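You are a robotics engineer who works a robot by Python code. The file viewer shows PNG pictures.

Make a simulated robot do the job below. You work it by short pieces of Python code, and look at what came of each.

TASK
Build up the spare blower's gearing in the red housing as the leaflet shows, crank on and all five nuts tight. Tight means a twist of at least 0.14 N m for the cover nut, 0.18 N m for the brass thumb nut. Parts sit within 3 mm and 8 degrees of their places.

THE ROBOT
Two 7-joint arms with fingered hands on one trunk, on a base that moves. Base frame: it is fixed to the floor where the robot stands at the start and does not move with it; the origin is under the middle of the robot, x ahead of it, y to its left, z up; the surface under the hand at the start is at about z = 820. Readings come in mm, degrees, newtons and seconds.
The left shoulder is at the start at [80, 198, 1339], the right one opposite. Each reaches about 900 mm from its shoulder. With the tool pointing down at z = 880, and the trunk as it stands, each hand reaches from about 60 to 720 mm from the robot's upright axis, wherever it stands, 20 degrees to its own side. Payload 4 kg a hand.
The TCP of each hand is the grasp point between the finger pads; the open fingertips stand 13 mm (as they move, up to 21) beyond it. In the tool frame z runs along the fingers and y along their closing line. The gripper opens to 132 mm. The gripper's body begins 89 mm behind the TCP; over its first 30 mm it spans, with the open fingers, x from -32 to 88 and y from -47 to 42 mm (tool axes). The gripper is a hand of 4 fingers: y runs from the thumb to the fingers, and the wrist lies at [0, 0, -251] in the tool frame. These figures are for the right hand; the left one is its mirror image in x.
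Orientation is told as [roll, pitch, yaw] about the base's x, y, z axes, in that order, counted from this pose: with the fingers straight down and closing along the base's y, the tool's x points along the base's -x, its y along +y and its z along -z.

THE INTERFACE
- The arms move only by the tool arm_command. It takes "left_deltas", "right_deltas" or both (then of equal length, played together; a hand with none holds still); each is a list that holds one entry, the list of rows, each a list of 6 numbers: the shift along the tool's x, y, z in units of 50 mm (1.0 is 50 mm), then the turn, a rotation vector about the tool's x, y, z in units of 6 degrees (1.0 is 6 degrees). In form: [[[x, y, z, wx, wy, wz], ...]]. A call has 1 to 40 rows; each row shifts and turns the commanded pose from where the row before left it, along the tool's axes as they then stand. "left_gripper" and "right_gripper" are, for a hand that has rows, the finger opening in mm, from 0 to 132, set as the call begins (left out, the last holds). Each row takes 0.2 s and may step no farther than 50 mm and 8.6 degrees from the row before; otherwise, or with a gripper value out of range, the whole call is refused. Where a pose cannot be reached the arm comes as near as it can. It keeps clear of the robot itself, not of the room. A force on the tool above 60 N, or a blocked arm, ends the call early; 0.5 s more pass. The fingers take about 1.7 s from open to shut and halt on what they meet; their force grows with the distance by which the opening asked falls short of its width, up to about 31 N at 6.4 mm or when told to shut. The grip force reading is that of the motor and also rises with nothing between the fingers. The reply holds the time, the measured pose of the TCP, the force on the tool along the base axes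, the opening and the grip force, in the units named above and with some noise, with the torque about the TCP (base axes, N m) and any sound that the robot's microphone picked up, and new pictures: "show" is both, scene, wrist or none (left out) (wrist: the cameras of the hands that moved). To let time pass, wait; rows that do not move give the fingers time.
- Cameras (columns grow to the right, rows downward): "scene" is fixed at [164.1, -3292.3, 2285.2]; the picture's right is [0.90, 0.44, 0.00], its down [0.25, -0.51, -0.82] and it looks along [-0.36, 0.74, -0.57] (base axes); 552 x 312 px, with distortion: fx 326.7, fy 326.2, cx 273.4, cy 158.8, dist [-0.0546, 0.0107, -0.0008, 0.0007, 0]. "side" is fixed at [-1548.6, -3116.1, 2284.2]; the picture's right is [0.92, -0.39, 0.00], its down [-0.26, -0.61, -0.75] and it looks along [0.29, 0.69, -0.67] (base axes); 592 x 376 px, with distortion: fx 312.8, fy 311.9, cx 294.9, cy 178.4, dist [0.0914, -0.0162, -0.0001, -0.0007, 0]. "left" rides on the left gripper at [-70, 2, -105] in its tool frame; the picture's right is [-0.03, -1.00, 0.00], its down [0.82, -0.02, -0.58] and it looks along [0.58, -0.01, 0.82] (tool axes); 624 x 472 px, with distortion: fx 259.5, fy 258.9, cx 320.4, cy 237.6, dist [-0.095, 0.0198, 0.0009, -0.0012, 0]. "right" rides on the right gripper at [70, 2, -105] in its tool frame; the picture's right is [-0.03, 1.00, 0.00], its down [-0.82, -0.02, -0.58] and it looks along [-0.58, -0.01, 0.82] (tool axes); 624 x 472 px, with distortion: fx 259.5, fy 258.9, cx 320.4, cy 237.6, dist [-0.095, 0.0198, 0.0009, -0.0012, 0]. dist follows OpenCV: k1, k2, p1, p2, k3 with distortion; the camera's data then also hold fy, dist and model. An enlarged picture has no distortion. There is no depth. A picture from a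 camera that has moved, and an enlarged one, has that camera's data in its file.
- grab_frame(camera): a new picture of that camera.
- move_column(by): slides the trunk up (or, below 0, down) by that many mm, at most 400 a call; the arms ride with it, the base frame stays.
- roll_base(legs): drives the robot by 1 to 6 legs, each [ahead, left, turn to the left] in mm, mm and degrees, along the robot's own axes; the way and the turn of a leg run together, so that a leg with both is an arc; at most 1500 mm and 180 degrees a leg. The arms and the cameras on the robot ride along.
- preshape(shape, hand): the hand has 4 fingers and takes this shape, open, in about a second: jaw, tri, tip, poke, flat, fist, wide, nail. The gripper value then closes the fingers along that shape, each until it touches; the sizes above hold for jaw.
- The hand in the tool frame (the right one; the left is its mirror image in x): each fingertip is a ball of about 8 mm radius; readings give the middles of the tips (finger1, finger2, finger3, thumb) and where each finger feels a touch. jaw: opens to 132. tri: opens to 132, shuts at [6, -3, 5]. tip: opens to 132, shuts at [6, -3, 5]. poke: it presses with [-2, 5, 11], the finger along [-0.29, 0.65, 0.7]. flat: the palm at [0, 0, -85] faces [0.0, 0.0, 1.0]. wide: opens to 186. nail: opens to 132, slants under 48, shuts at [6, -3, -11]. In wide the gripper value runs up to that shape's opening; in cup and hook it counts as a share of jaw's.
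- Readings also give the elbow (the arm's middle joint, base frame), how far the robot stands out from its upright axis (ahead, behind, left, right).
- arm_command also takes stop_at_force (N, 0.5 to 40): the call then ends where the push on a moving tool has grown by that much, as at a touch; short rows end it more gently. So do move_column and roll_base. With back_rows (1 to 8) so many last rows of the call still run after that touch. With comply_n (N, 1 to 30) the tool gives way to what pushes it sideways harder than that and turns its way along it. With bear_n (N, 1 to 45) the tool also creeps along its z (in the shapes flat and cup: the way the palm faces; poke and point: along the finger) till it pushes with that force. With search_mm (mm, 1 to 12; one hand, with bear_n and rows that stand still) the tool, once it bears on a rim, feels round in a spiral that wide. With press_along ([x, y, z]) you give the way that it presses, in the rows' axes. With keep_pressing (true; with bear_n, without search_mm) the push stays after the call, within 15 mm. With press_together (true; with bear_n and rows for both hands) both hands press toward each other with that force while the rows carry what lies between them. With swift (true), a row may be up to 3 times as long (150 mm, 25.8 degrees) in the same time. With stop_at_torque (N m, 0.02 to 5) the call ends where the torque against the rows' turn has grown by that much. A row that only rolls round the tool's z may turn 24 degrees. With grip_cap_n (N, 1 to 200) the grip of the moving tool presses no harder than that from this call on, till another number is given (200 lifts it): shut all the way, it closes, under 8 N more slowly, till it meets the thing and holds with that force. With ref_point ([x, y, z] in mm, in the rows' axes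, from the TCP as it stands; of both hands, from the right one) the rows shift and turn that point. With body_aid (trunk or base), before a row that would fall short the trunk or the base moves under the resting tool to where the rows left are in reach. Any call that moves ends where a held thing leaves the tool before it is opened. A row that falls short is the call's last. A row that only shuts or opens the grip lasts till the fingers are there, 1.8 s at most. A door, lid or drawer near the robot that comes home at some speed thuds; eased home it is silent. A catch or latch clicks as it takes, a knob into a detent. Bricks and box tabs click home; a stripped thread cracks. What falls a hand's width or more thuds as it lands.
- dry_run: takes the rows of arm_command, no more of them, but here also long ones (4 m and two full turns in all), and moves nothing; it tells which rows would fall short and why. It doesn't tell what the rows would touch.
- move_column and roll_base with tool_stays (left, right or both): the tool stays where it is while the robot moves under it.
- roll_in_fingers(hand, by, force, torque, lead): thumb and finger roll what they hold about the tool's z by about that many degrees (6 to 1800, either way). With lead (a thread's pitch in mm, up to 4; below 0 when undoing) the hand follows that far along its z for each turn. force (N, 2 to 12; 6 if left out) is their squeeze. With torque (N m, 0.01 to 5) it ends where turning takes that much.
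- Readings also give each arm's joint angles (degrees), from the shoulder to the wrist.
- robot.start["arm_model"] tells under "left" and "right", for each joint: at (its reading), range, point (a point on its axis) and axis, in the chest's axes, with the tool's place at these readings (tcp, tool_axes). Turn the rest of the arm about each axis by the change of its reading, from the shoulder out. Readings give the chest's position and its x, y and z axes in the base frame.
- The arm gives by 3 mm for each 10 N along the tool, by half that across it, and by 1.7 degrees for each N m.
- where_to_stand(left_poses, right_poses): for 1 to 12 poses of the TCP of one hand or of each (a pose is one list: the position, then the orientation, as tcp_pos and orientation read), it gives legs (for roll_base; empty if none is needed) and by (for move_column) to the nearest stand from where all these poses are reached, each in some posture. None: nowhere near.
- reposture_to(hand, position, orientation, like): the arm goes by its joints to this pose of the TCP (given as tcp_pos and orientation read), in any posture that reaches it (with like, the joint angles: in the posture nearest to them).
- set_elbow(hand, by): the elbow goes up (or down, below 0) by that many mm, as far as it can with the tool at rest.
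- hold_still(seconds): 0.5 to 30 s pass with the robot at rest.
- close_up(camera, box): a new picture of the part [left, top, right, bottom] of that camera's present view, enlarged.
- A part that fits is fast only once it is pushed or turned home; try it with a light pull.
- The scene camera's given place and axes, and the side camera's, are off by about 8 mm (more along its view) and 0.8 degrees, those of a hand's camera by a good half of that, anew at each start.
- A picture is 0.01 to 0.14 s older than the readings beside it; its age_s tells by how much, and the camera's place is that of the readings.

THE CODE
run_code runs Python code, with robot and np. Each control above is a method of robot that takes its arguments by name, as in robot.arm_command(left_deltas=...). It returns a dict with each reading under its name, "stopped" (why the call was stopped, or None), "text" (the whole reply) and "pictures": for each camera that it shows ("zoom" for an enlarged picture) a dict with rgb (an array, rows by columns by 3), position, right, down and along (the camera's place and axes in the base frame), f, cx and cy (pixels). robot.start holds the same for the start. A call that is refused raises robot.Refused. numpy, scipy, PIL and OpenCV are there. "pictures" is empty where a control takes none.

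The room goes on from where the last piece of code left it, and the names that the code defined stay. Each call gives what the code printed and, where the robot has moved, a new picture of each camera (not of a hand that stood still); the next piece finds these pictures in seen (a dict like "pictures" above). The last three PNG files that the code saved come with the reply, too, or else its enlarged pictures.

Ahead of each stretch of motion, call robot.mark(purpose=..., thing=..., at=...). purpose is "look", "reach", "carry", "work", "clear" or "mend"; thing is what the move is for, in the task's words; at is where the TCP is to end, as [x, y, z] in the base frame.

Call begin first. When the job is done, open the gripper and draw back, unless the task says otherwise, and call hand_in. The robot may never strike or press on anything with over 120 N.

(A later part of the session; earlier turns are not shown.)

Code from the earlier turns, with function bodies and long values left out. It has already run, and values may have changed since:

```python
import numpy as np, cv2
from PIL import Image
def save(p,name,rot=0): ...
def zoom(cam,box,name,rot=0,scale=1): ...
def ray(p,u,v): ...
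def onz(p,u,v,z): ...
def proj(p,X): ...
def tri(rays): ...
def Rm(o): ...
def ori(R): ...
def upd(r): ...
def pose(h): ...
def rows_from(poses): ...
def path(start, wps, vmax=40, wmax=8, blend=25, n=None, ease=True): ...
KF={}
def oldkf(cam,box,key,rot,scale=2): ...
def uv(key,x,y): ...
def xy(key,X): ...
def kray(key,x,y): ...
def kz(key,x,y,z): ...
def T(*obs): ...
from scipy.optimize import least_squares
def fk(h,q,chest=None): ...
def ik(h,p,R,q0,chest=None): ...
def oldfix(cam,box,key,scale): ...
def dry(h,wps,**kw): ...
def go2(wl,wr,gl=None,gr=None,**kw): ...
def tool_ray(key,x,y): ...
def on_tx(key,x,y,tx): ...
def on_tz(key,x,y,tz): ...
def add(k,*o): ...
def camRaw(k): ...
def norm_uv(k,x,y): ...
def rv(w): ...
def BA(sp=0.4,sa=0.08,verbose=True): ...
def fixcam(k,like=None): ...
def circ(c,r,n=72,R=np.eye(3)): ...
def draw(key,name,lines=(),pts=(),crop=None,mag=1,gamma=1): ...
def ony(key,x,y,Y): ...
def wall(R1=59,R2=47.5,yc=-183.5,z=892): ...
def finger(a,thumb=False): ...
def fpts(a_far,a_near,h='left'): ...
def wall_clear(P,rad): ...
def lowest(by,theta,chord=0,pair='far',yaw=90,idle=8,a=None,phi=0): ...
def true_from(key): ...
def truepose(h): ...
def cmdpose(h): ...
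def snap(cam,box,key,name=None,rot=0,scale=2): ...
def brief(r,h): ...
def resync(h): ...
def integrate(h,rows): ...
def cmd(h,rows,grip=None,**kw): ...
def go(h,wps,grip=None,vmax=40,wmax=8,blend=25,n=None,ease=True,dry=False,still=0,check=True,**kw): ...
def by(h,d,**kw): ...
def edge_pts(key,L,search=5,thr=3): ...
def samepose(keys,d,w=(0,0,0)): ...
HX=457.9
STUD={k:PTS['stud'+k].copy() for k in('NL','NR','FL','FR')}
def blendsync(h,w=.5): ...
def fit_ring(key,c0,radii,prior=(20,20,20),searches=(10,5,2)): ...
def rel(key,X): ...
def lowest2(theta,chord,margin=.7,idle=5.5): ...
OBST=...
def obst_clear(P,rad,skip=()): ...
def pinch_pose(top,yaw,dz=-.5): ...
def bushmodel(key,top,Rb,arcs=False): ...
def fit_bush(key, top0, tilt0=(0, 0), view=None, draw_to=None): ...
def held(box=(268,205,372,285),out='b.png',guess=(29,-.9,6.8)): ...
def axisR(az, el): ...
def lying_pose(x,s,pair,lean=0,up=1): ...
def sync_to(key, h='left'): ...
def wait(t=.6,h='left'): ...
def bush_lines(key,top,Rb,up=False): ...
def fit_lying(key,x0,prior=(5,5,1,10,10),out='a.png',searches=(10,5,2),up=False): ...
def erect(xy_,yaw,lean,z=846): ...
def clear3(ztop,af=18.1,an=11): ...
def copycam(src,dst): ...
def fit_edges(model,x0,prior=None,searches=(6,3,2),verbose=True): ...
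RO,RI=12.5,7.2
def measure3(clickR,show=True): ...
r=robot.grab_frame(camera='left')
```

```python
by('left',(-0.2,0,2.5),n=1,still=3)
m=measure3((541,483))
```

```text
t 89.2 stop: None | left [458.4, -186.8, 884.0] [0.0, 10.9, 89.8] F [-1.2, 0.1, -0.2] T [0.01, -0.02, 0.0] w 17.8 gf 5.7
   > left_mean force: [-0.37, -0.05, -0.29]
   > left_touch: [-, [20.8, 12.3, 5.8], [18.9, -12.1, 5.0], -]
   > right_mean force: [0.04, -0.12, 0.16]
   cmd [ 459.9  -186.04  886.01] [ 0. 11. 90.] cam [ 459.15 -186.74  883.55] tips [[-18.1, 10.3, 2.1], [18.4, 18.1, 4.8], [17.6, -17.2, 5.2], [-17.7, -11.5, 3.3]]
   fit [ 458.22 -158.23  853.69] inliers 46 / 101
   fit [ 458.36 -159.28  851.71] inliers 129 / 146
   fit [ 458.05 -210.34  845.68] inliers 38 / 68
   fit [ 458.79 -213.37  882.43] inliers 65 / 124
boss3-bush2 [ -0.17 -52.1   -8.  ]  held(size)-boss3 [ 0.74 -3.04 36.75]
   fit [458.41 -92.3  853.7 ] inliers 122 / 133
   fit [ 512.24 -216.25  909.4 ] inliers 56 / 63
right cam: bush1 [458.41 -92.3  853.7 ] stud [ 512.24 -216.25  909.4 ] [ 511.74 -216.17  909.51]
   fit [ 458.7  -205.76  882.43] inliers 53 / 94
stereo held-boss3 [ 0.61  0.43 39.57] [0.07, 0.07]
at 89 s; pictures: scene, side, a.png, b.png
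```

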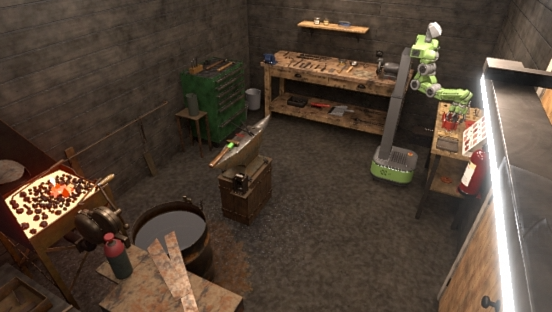

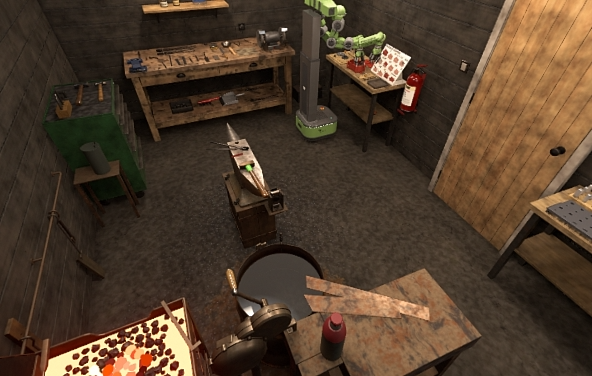

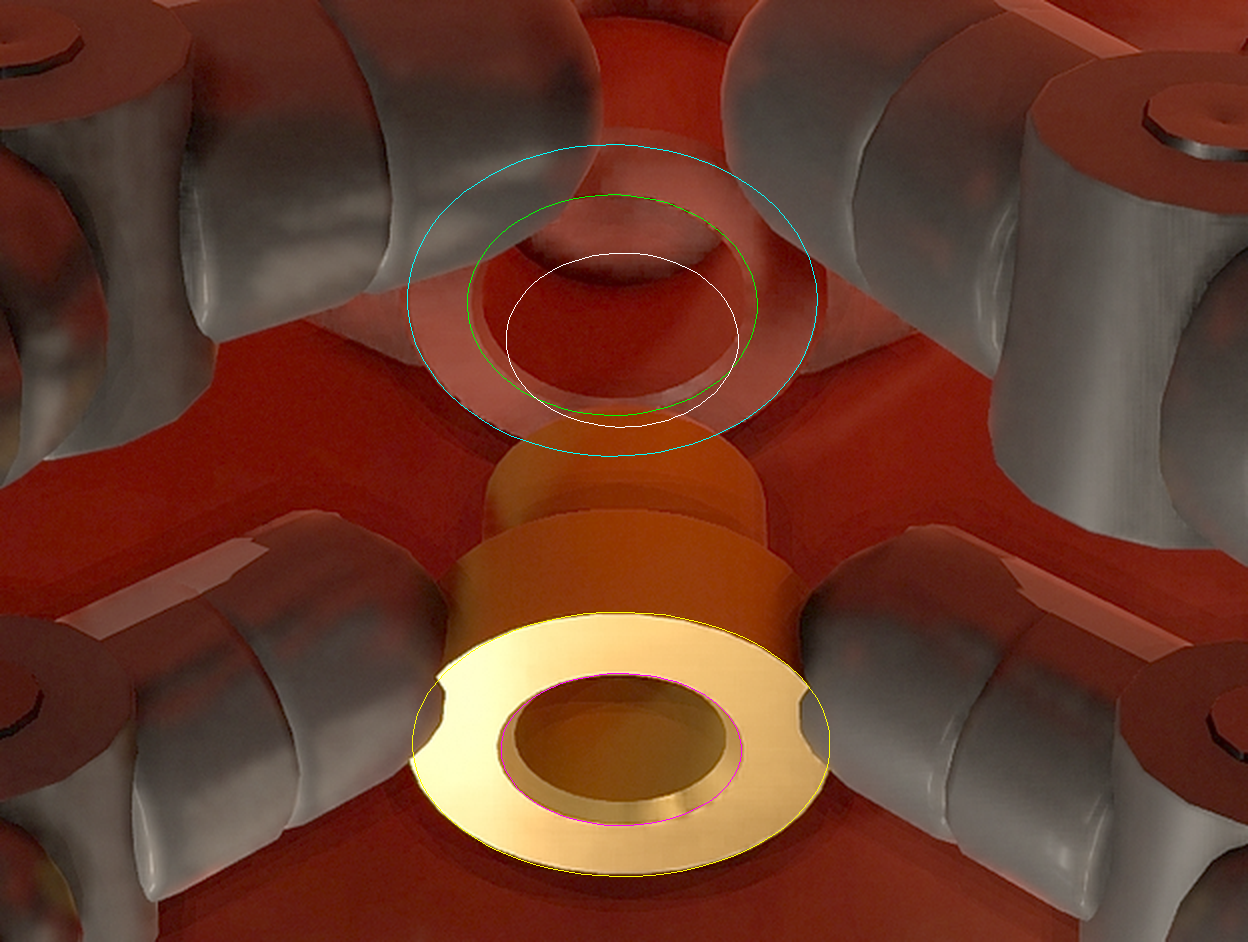

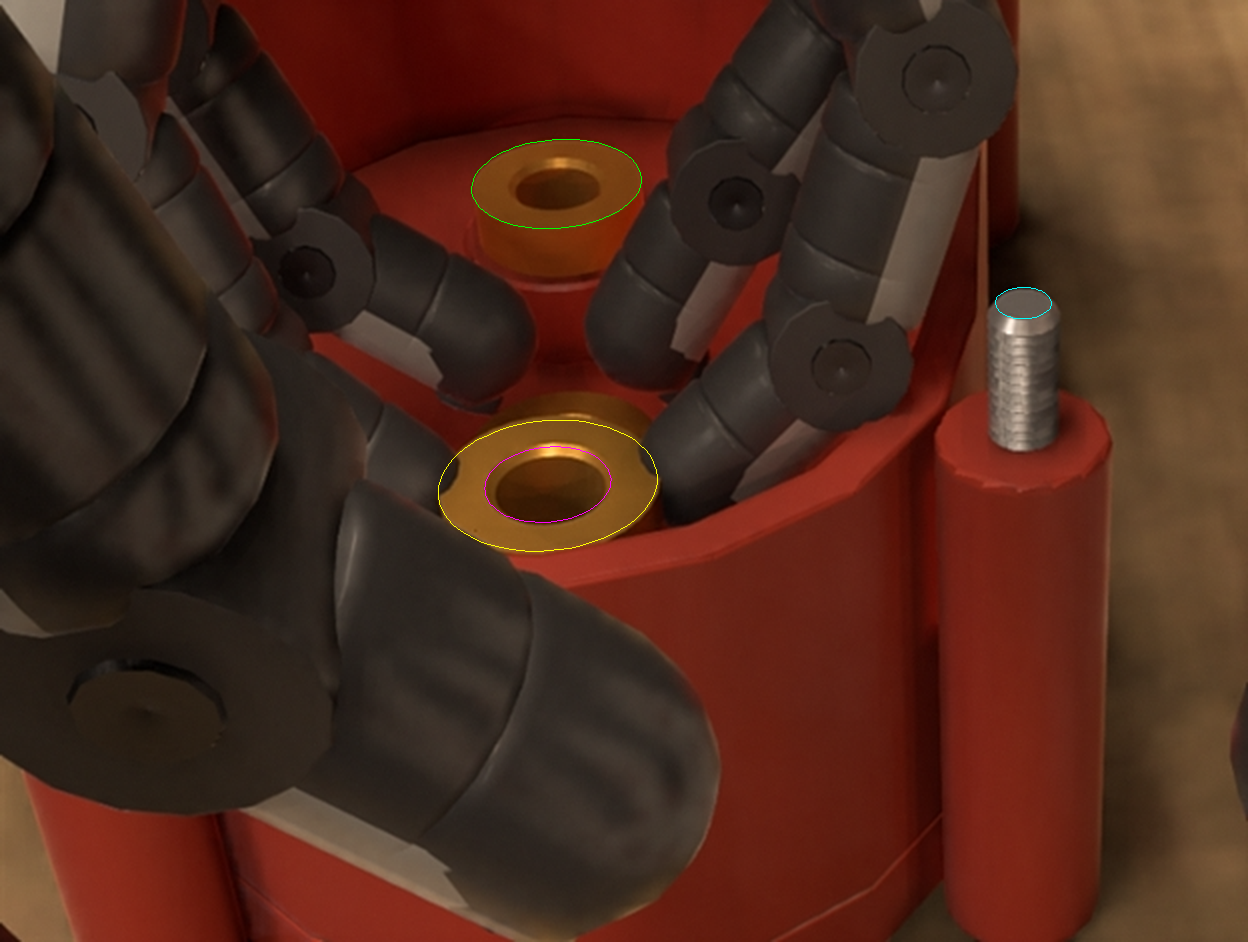

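```python
by('left',(-0.4,0,2.0),n=1,still=3)
m=measure3((546,471))
```

```text
t 90.1 stop: None | left [459.2, -186.0, 887.6] [0.0, 10.9, 89.8] F [-0.1, 0.2, -0.6] T [0.01, 0.0, 0.01] w 17.8 gf 6.1
   > left_mean force: [0.15, 0.14, -0.15]
   > left_touch: [-, [20.8, 12.4, 6.0], [18.0, -11.9, 5.2], -]
   > right_mean force: [-0.36, 0.31, 0.23]
   cmd [ 459.5  -186.04  888.01] [ 0. 11. 90.] cam [ 459.44 -186.13  886.64] tips [[-18.1, 10.3, 2.1], [18.4, 18.1, 4.8], [17.6, -17.2, 5.2], [-17.7, -11.5, 3.3]]
   fit [ 459.43 -158.58  853.68] inliers 91 / 139
   fit [ 459.47 -159.03  852.84] inliers 120 / 146
   fit [ 459.37 -210.9   845.68] inliers 33 / 81
   fit [ 459.14 -212.95  885.35] inliers 67 / 127
boss3-bush2 [ -0.06 -52.31  -8.  ]  held(size)-boss3 [-0.23 -2.05 39.68]
   fit [458.42 -92.14 853.7 ] inliers 117 / 135
   fit [ 512.24 -216.08  909.4 ] inliers 53 / 64
right cam: bush1 [458.42 -92.14 853.7 ] stud [ 512.24 -216.08  909.4 ] [ 511.74 -216.17  909.51]
   fit [ 458.12 -206.73  885.36] inliers 51 / 88
stereo held-boss3 [-0.19  0.4  41.66] [0.09, 0.09]
at 90 s; pictures: scene, side, a.png, b.png
```

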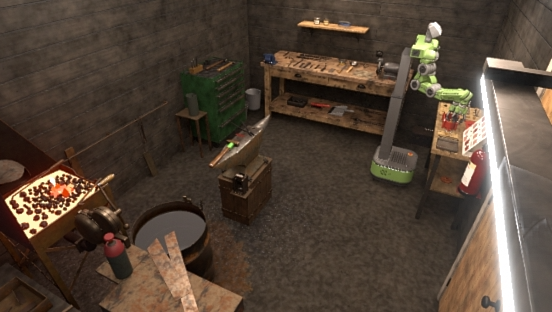

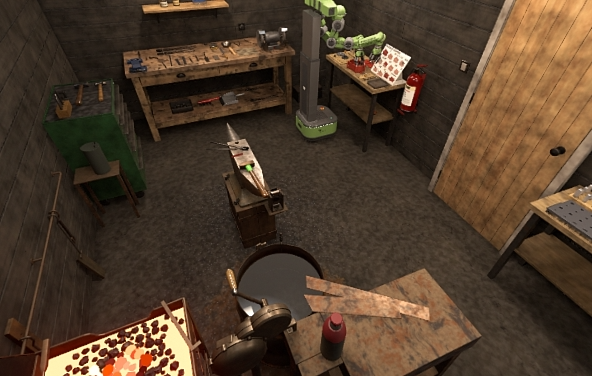

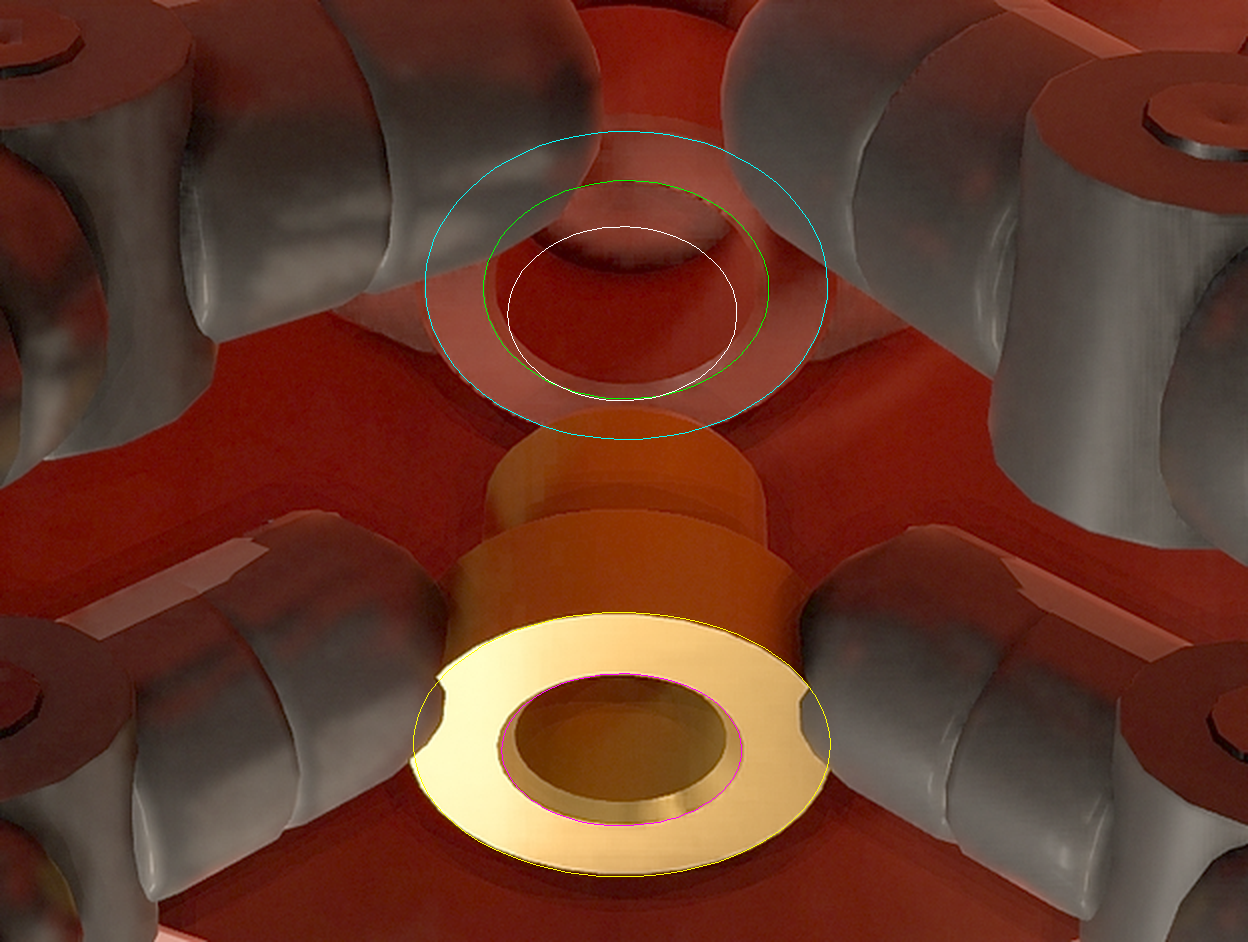

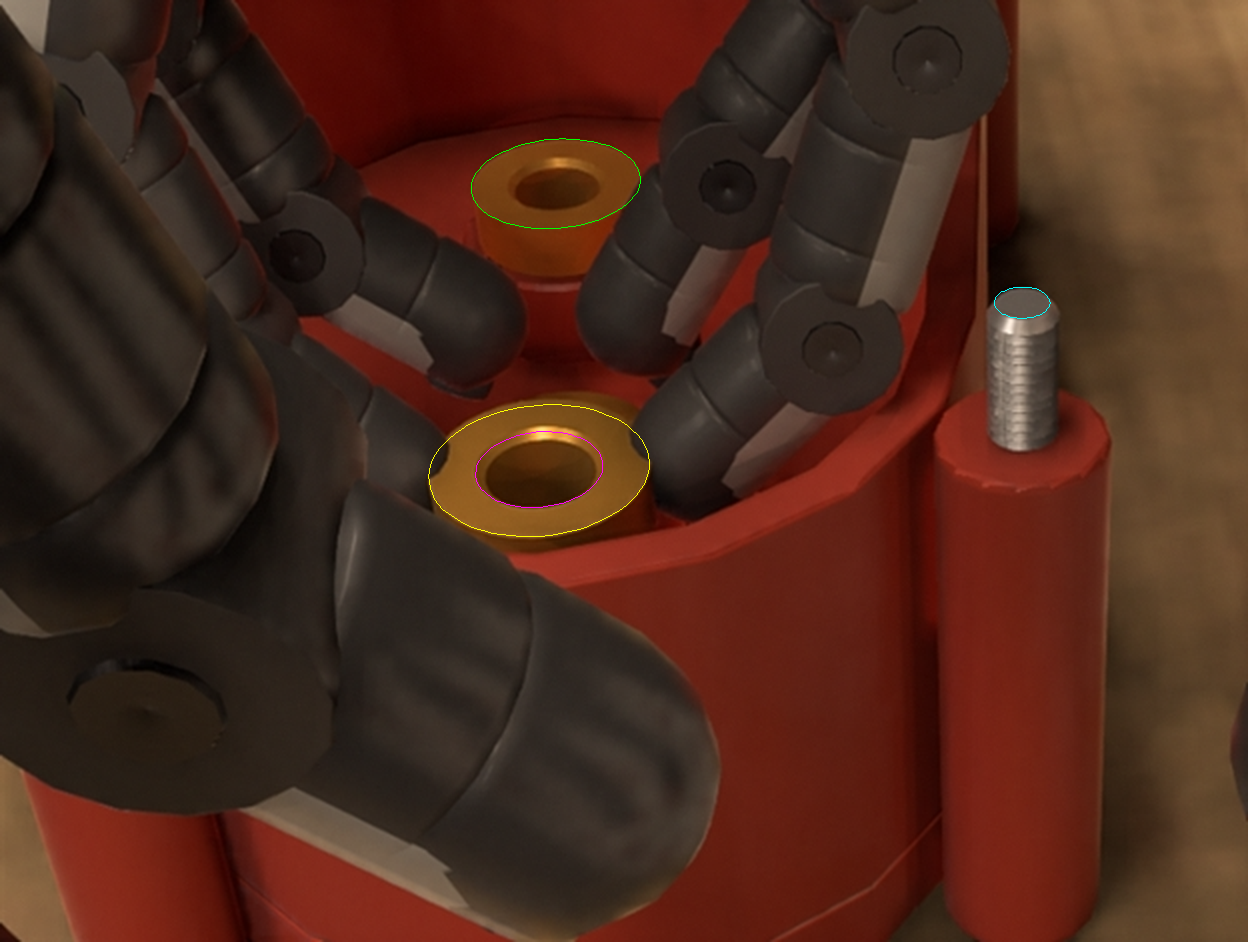

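```python
robot.mark(purpose='clear',thing='third brass bush',at=[459,-186,888])
cmd('left',[[0.]*6]*4,27)
snap('left',[268,170,372,265],'A3','a.png')
```

```text
t 91.5 stop: None | left [459.2, -186.0, 887.8] [0.0, 10.9, 89.8] F [0.6, 0.3, 0.0] T [0.04, -0.01, 0.01] w 27.7 gf 0.1
   > left_mean force: [0.22, -0.14, -0.12]
   > right_mean force: [0.09, -0.04, 0.11]
   cmd [ 459.5  -186.04  888.01] [ 0. 11. 90.] cam [ 459.44 -186.07  886.78] tips [[-17.9, 21.2, 4.9], [17.9, 22.3, 4.6], [17.7, -22.0, 5.2], [-17.9, -21.2, 4.6]]
at 92 s; pictures: scene, left, side, a.png
```

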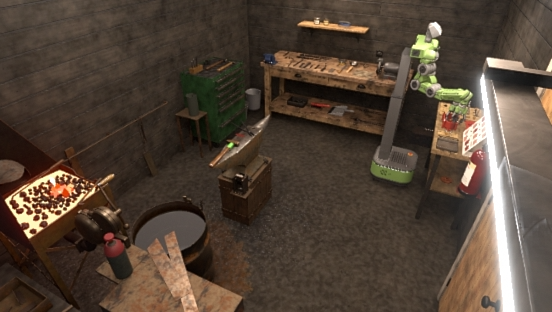

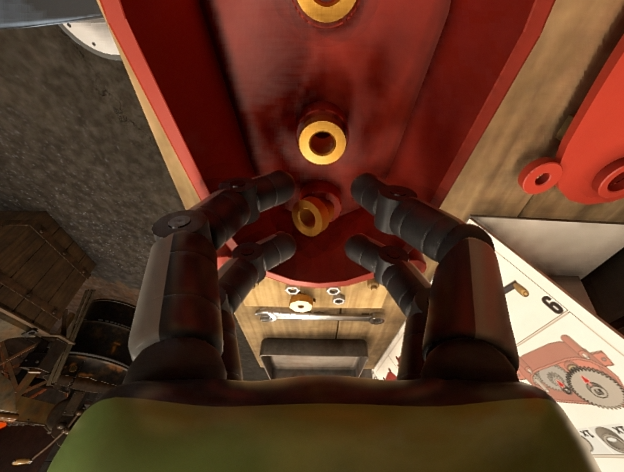

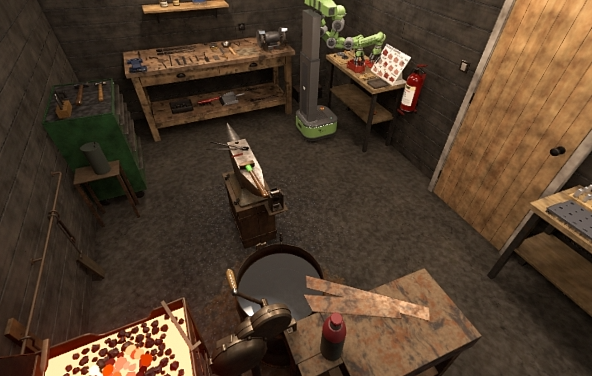

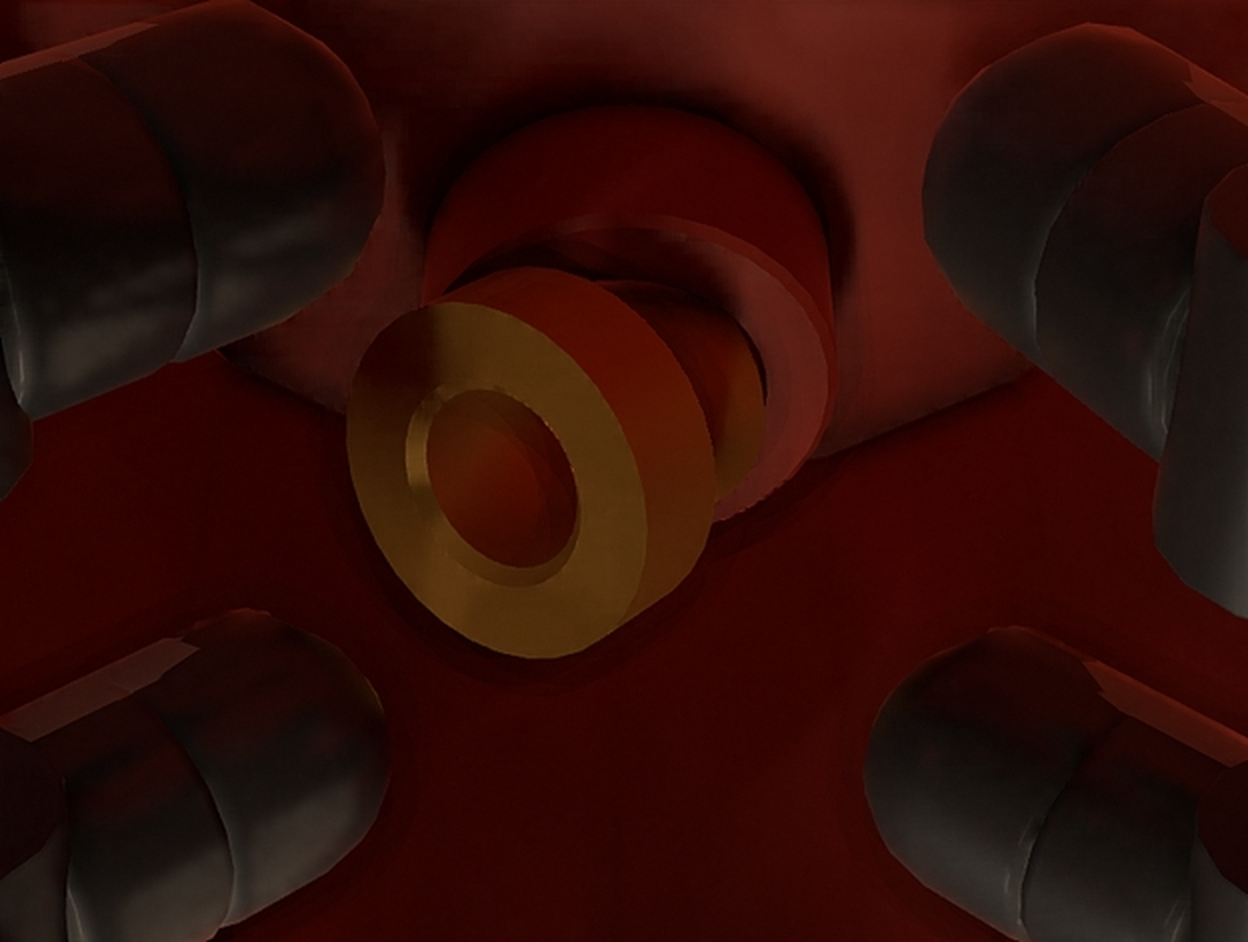

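```python
snap('left',[284,182,356,242],'C1',None)
snap('left',[272,100,376,180],'A2')
b2=fit_ring('A2',np.array([HX+1.5,-158.5,853.7]),(RO,RI),prior=(9,9,.02),searches=(10,4,2))
print(KF['C1']['rgb'].shape)
draw('C1','a.png',[circ(b2+[-.1,-52.3,-8],10),circ(b2+[-.1,-52.3,-8],14.1)],gamma=.5)
snap('right',[300,235,404,315],'b6',None,180);draw('b6','b.png',[],gamma=.7)
```

```text
   fit [ 459.46 -158.54  853.67] inliers 84 / 145
(471, 624, 3)
at 92 s; pictures: a.png, b.png
```

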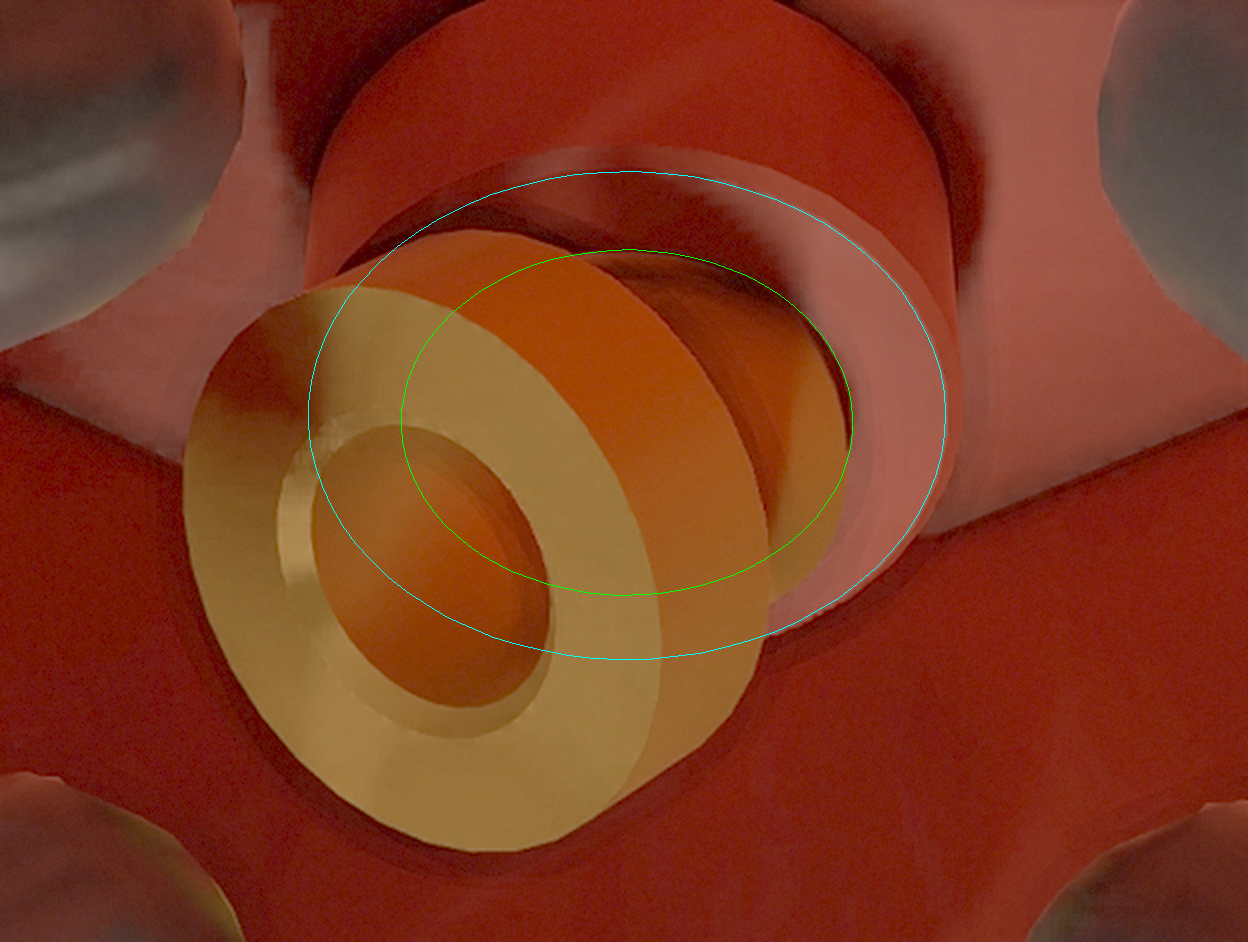

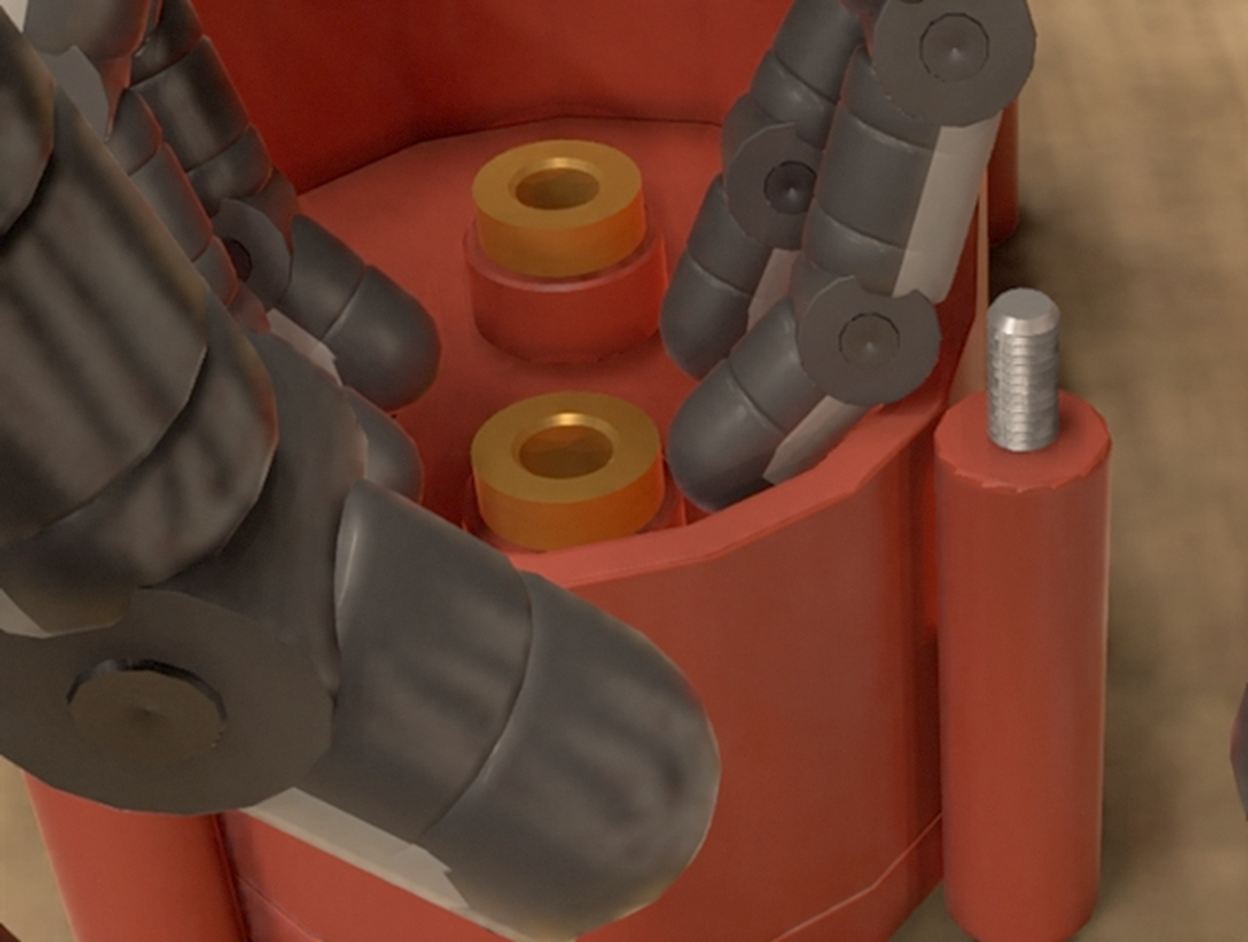

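```python
b3=b2+[-.1,-52.3,-8]
def dist_to(key,L,q):
    Q=xy(key,L);return np.linalg.norm(Q[None]-np.array(q)[:,None],axis=2).min(1)
c1=[(345,287),(185,480),(215,640),(330,790),(480,852),(610,805),(660,650),(600,440),(480,325),(230,345)]
c2=[(278,530),(460,737),(555,610),(380,410)]
c3=[(470,230),(600,268),(700,370),(768,540),(750,690)]
def e(x):
    Rb=rv([x[3],x[4],0]);t=x[:3]
    return np.r_[dist_to('C1',circ(t,12.5,720,Rb),c1),dist_to('C1',circ(t,7.2,720,Rb),c2),dist_to('C1',circ(t-Rb@[0,0,8],12.5,720,Rb),c3)]
s=least_squares(e,np.r_[b3+[-10,0,18],0,-35],diff_step=1e-4,x_scale=[1,1,1,3,3]);x=s.x;print(x,e(x).round(0))
Rb=rv([x[3],x[4],0]);t=x[:3];print('top-boss',t-b3,'axis',Rb[:,2],'bottom',t-21*Rb[:,2]-b3)
draw('C1','a.png',[circ(t,12.5,R=Rb),circ(t,7.2,R=Rb),circ(t-Rb@[0,0,8],12.5,R=Rb),circ(t-Rb@[0,0,20],9,R=Rb),circ(b3,10)],gamma=.5)
```

```text
[ 450.43 -208.82  857.65  -15.8   -35.37] [0. 0. 2. 0. 0. 4. 2. 2. 2. 2. 3. 1. 0. 1. 4. 3. 2. 1. 6.]
top-boss [-8.93  2.02 11.97] axis [-0.57  0.26  0.78] bottom [ 3.07 -3.34 -4.41]
at 92 s; pictures: a.png
```

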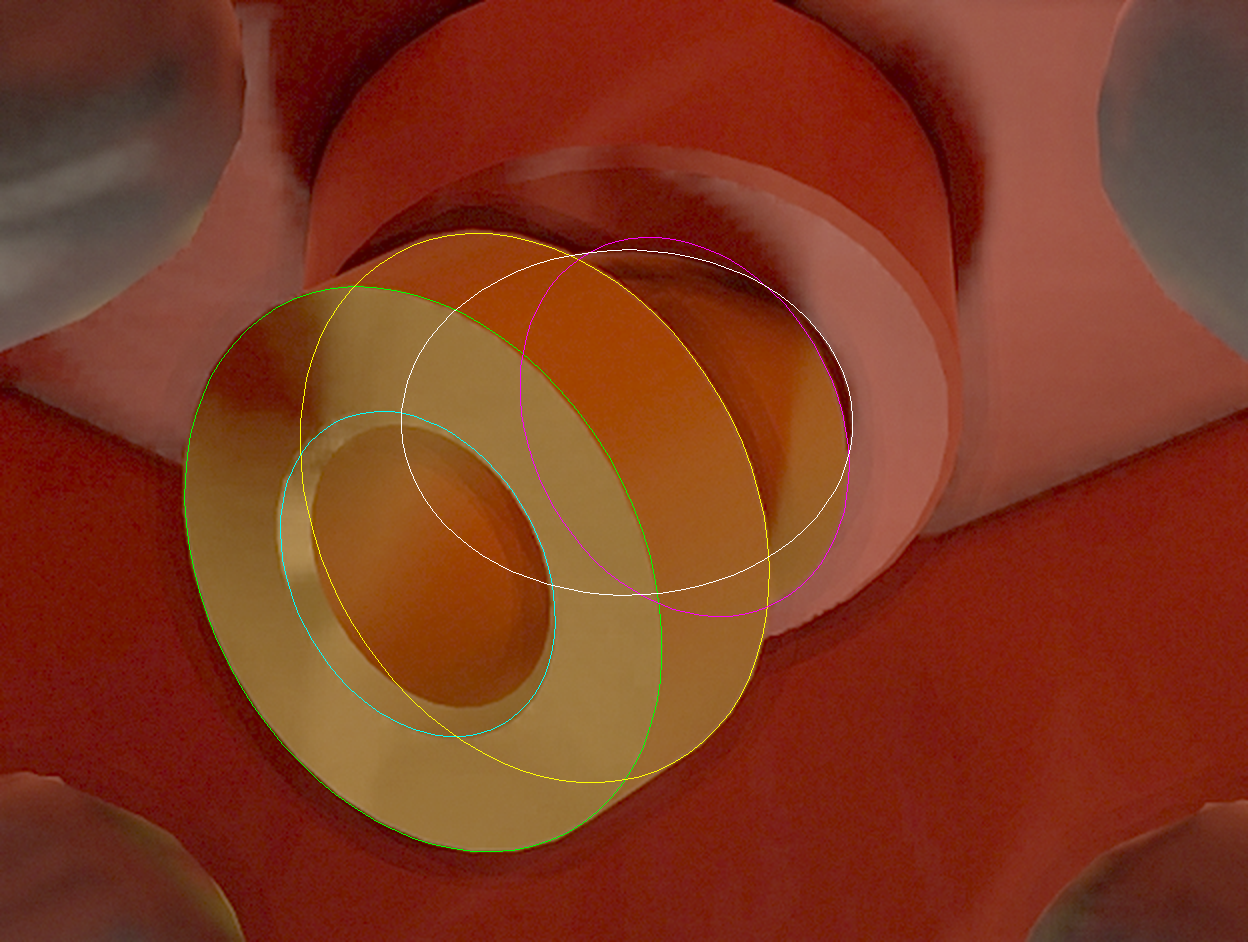

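```python
print(OBST)
B3=np.array([HX,-210.1,845.7]);AZ=155.;ur=-np.array([np.cos(np.radians(AZ)),np.sin(np.radians(AZ)),0]);ez=np.array([0,0,1.])
def RZ(r,z): return B3+ur*r+ez*z
def bush_at(th):
    bot=RZ(np.interp(th,[0,20,38.6],[0,1.5,3.4]),np.interp(th,[0,20,38.6],[-3,-1.5,-2.3]));n=-ur*np.sin(np.radians(th))+ez*np.cos(np.radians(th));return bot+21*n,n
def bush_d(P,th):
    t,n=bush_at(th);d=P-t;a=d@n;r=np.linalg.norm(d-np.outer(a,n),axis=1)
    return np.hypot(np.maximum(r-12.5,0),np.maximum(np.abs(a+4)-4,0))
PATH=[(-7.3,26.2,38.6),(-1.8,27.5,20),(0.5,23,0)]
def score(R,a,idx):
    P,rad=fpts(a,a);tip=P[idx*42];w=[];b=[]
    for r,z,th in PATH:
        Q=(P-tip)@R.T+RZ(r,z);w.append(min(wall_clear(Q,rad).min(),*[ (np.hypot(np.hypot(Q[:,0]-s[0],Q[:,1]-s[1]),np.maximum(Q[:,2]-909.5,0))-4-rad).min() for s in STUD.values()]))
        m=np.ones(len(P),bool);m[idx*42:idx*42+10]=False;b.append((bush_d(Q[m],th)-rad[m]).min())
    return min(w),min(b)
res=[]
for a in (6,10,14,18,22,30,40,50,60):
  for idx in range(4):
    for yaw in range(0,181,15):
      for ro in range(-30,31,10):
        for pi in range(-30,31,10):
            R=Rm([ro,pi,yaw]);tilt=np.degrees(np.arccos(-R[2,2]))
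            if tilt>33: continue
            w,b=score(R,a,idx)
            if min(w,b)>2: res.append((round(min(w,b),1),round(w,1),round(b,1),a,idx,ro,pi,yaw))
res.sort(reverse=True);print(len(res))
for r_ in res[:15]: print(r_)
print()
for r_ in [q for q in res if 45<=q[7]<=120 and q[4]==0][:15]: print(r_)
print()
for r_ in [q for q in res if 45<=q[7]<=120 and q[4]==1][:15]: print(r_)
```

```text
{'peg': [(393.2, 77, 5, 836), (393.2, 129, 5, 836), (393.2, 181, 5, 836), (393.2, 285, 5, 836), (393.2, 337, 5, 836), (457.8, 86.4, 5, 836), (523, 86.5, 5, 837)], 'black': [(411, 280.5, 12.5, 843)], 'cg': [(498, 186.5, 41.5, 838), (498, 186.5, 15.5, 853.5)], 'big': [(500, 295, 54.5, 838), (500, 295, 15, 852)]}
1073
(np.float64(11.9), np.float64(11.9), np.float64(12.6), 50, 1, -30, 10, 90)
(np.float64(11.9), np.float64(11.9), np.float64(12.6), 50, 1, -30, 10, 75)
(np.float64(11.9), np.float64(11.9), np.float64(12.6), 50, 0, 30, 10, 90)
(np.float64(11.9), np.float64(11.9), np.float64(12.6), 50, 0, 30, 10, 75)
(np.float64(11.9), np.float64(11.9), np.float64(12.6), 50, 0, 30, 10, 60)
(np.float64(11.9), np.float64(11.9), np.float64(12.4), 40, 1, -20, 0, 120)
(np.float64(11.9), np.float64(11.9), np.float64(12.4), 40, 0, 20, 0, 45)
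(np.float64(11.9), np.float64(11.9), np.float64(12.3), 60, 1, -30, 10, 75)
(np.float64(11.9), np.float64(11.9), np.float64(12.3), 60, 0, 30, 10, 105)
(np.float64(11.9), np.float64(11.9), np.float64(12.2), 50, 0, 20, 0, 75)
(np.float64(11.9), np.float64(11.9), np.float64(12.2), 50, 0, 20, 0, 60)
(np.float64(11.9), np.float64(11.9), np.float64(12.2), 50, 0, 20, 0, 45)
(np.float64(11.9), np.float64(11.9), np.float64(12.2), 40, 1, -20, 10, 105)
(np.float64(11.9), np.float64(11.9), np.float64(12.0), 60, 0, 20, 0, 75)
(np.float64(11.9), np.float64(11.9), np.float64(12.0), 60, 0, 20, 0, 60)

(np.float64(11.9), np.float64(11.9), np.float64(12.6), 50, 0, 30, 10, 90)
(np.float64(11.9), np.float64(11.9), np.float64(12.6), 50, 0, 30, 10, 75)
(np.float64(11.9), np.float64(11.9), np.float64(12.6), 50, 0, 30, 10, 60)
(np.float64(11.9), np.float64(11.9), np.float64(12.4), 40, 0, 20, 0, 45)
(np.float64(11.9), np.float64(11.9), np.float64(12.3), 60, 0, 30, 10, 105)
(np.float64(11.9), np.float64(11.9), np.float64(12.2), 50, 0, 20, 0, 75)
(np.float64(11.9), np.float64(11.9), np.float64(12.2), 50, 0, 20, 0, 60)
(np.float64(11.9), np.float64(11.9), np.float64(12.2), 50, 0, 20, 0, 45)
(np.float64(11.9), np.float64(11.9), np.float64(12.0), 60, 0, 20, 0, 75)
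(np.float64(11.9), np.float64(11.9), np.float64(12.0), 60, 0, 20, 0, 60)
(np.float64(11.9), np.float64(11.9), np.float64(12.0), 50, 0, 20, 10, 105)
(np.float64(11.9), np.float64(11.9), np.float64(12.0), 50, 0, 20, 10, 90)
(np.float64(11.9), np.float64(11.9), np.float64(12.0), 50, 0, 20, 10, 75)
(np.float64(11.9), np.float64(11.9), np.float64(12.0), 50, 0, 20, 10, 60)
(np.float64(11.8), np.float64(11.9), np.float64(11.8), 60, 0, 20, 10, 105)

(np.float64(11.9), np.float64(11.9), np.float64(12.6), 50, 1, -30, 10, 90)
(np.float64(11.9), np.float64(11.9), np.float64(12.6), 50, 1, -30, 10, 75)
(np.float64(11.9), np.float64(11.9), np.float64(12.4), 40, 1, -20, 0, 120)
(np.float64(11.9), np.float64(11.9), np.float64(12.3), 60, 1, -30, 10, 75)
(np.float64(11.9), np.float64(11.9), np.float64(12.2), 40, 1, -20, 10, 105)
(np.float64(11.9), np.float64(11.9), np.float64(12.0), 50, 1, -20, 10, 105)
(np.float64(11.9), np.float64(11.9), np.float64(12.0), 50, 1, -20, 0, 105)
(np.float64(11.9), np.float64(11.9), np.float64(11.9), 50, 1, -20, 10, 90)
(np.float64(11.8), np.float64(11.9), np.float64(11.8), 60, 1, -20, 10, 105)
(np.float64(11.8), np.float64(11.9), np.float64(11.8), 60, 1, -20, 10, 90)
(np.float64(11.8), np.float64(11.8), np.float64(11.8), 60, 1, -20, 0, 105)
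(np.float64(11.7), np.float64(11.9), np.float64(11.7), 50, 1, -20, 10, 75)
(np.float64(11.7), np.float64(11.7), np.float64(12.3), 60, 1, -30, 10, 90)
(np.float64(11.6), np.float64(11.9), np.float64(11.6), 60, 1, -20, 10, 75)
(np.float64(11.5), np.float64(11.5), np.float64(12.6), 50, 1, -30, 10, 105)
at 92 s; pictures: none, as the robot has not moved
```

```python
def bush_at(th):
    bot=RZ(np.interp(th,[-1,0,5,10,20,30,38.6],[0,0,.25,.45,1.6,2.64,3.4]),np.interp(th,[-1,0,5,10,20,30,38.6],[-13,-8,-5,-3.5,-4.1,-3.3,-2.3]));n=-ur*np.sin(np.radians(th))+ez*np.cos(np.radians(th));return bot+21*n,n
PATH=[(-18,22,38.6),(-11.7,22,38.6),(-6,22,20),(0,22,5),(0,17,0)]
res=[]
for a in (10,14,18,22,26,30,35,40,45,50,60):
    for yaw in range(30,111,10):
      for ro in (0,5,10,15,20):
        for pi in (-10,0,10,20):
            w,b=score(Rm([ro,pi,yaw]),a,0);res.append((ro,round(float(min(w,b+1)),1),round(float(w),1),round(float(b),1),a,pi,yaw))
for ro in (0,5,10,15,20):
    print(ro,sorted([q for q in res if q[0]==ro],reverse=True)[:6])
snap('right',[348,256,388,286],'n1','a.png',180)
snap('left',[270,165,310,195],'n2','b.png')
```

```text
0 [(0, 9.7, 10.3, 8.7, 60, 0, 40), (0, 9.7, 10.3, 8.7, 50, 0, 40), (0, 9.7, 10.3, 8.7, 45, 0, 40), (0, 9.7, 10.3, 8.7, 40, 0, 40), (0, 9.7, 10.2, 8.7, 60, 0, 50), (0, 9.7, 9.8, 8.7, 50, 0, 50)]
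5 [(5, 10.5, 10.5, 9.5, 50, 0, 50), (5, 10.4, 10.8, 9.4, 60, 0, 50), (5, 10.4, 10.4, 9.5, 45, 0, 50), (5, 10.3, 12.1, 9.3, 50, 10, 50), (5, 10.3, 12.1, 9.3, 45, 10, 50), (5, 10.3, 11.3, 9.3, 50, 10, 60)]
10 [(10, 11.1, 11.4, 10.1, 60, 0, 50), (10, 11.1, 11.1, 10.2, 50, 0, 50), (10, 11.0, 12.1, 10.0, 50, 10, 60), (10, 11.0, 12.1, 10.0, 50, 10, 50), (10, 11.0, 12.1, 10.0, 45, 10, 50), (10, 11.0, 11.1, 10.0, 45, 10, 60)]
15 [(15, 11.7, 11.7, 10.7, 50, 0, 50), (15, 11.6, 12.1, 10.6, 45, 10, 50), (15, 11.6, 11.9, 10.6, 60, 0, 50), (15, 11.6, 11.6, 10.8, 45, 0, 50), (15, 11.5, 12.1, 10.5, 50, 10, 60), (15, 11.5, 12.1, 10.5, 50, 10, 50)]
20 [(20, 12.1, 12.1, 11.2, 50, 0, 50), (20, 12.0, 12.1, 11.0, 50, 10, 70), (20, 12.0, 12.1, 11.0, 50, 10, 60), (20, 11.8, 12.1, 10.8, 60, 10, 80), (20, 11.8, 12.1, 10.8, 60, 10, 70), (20, 11.3, 12.1, 10.3, 50, 20, 80)]
at 92 s; pictures: a.png, b.png
```

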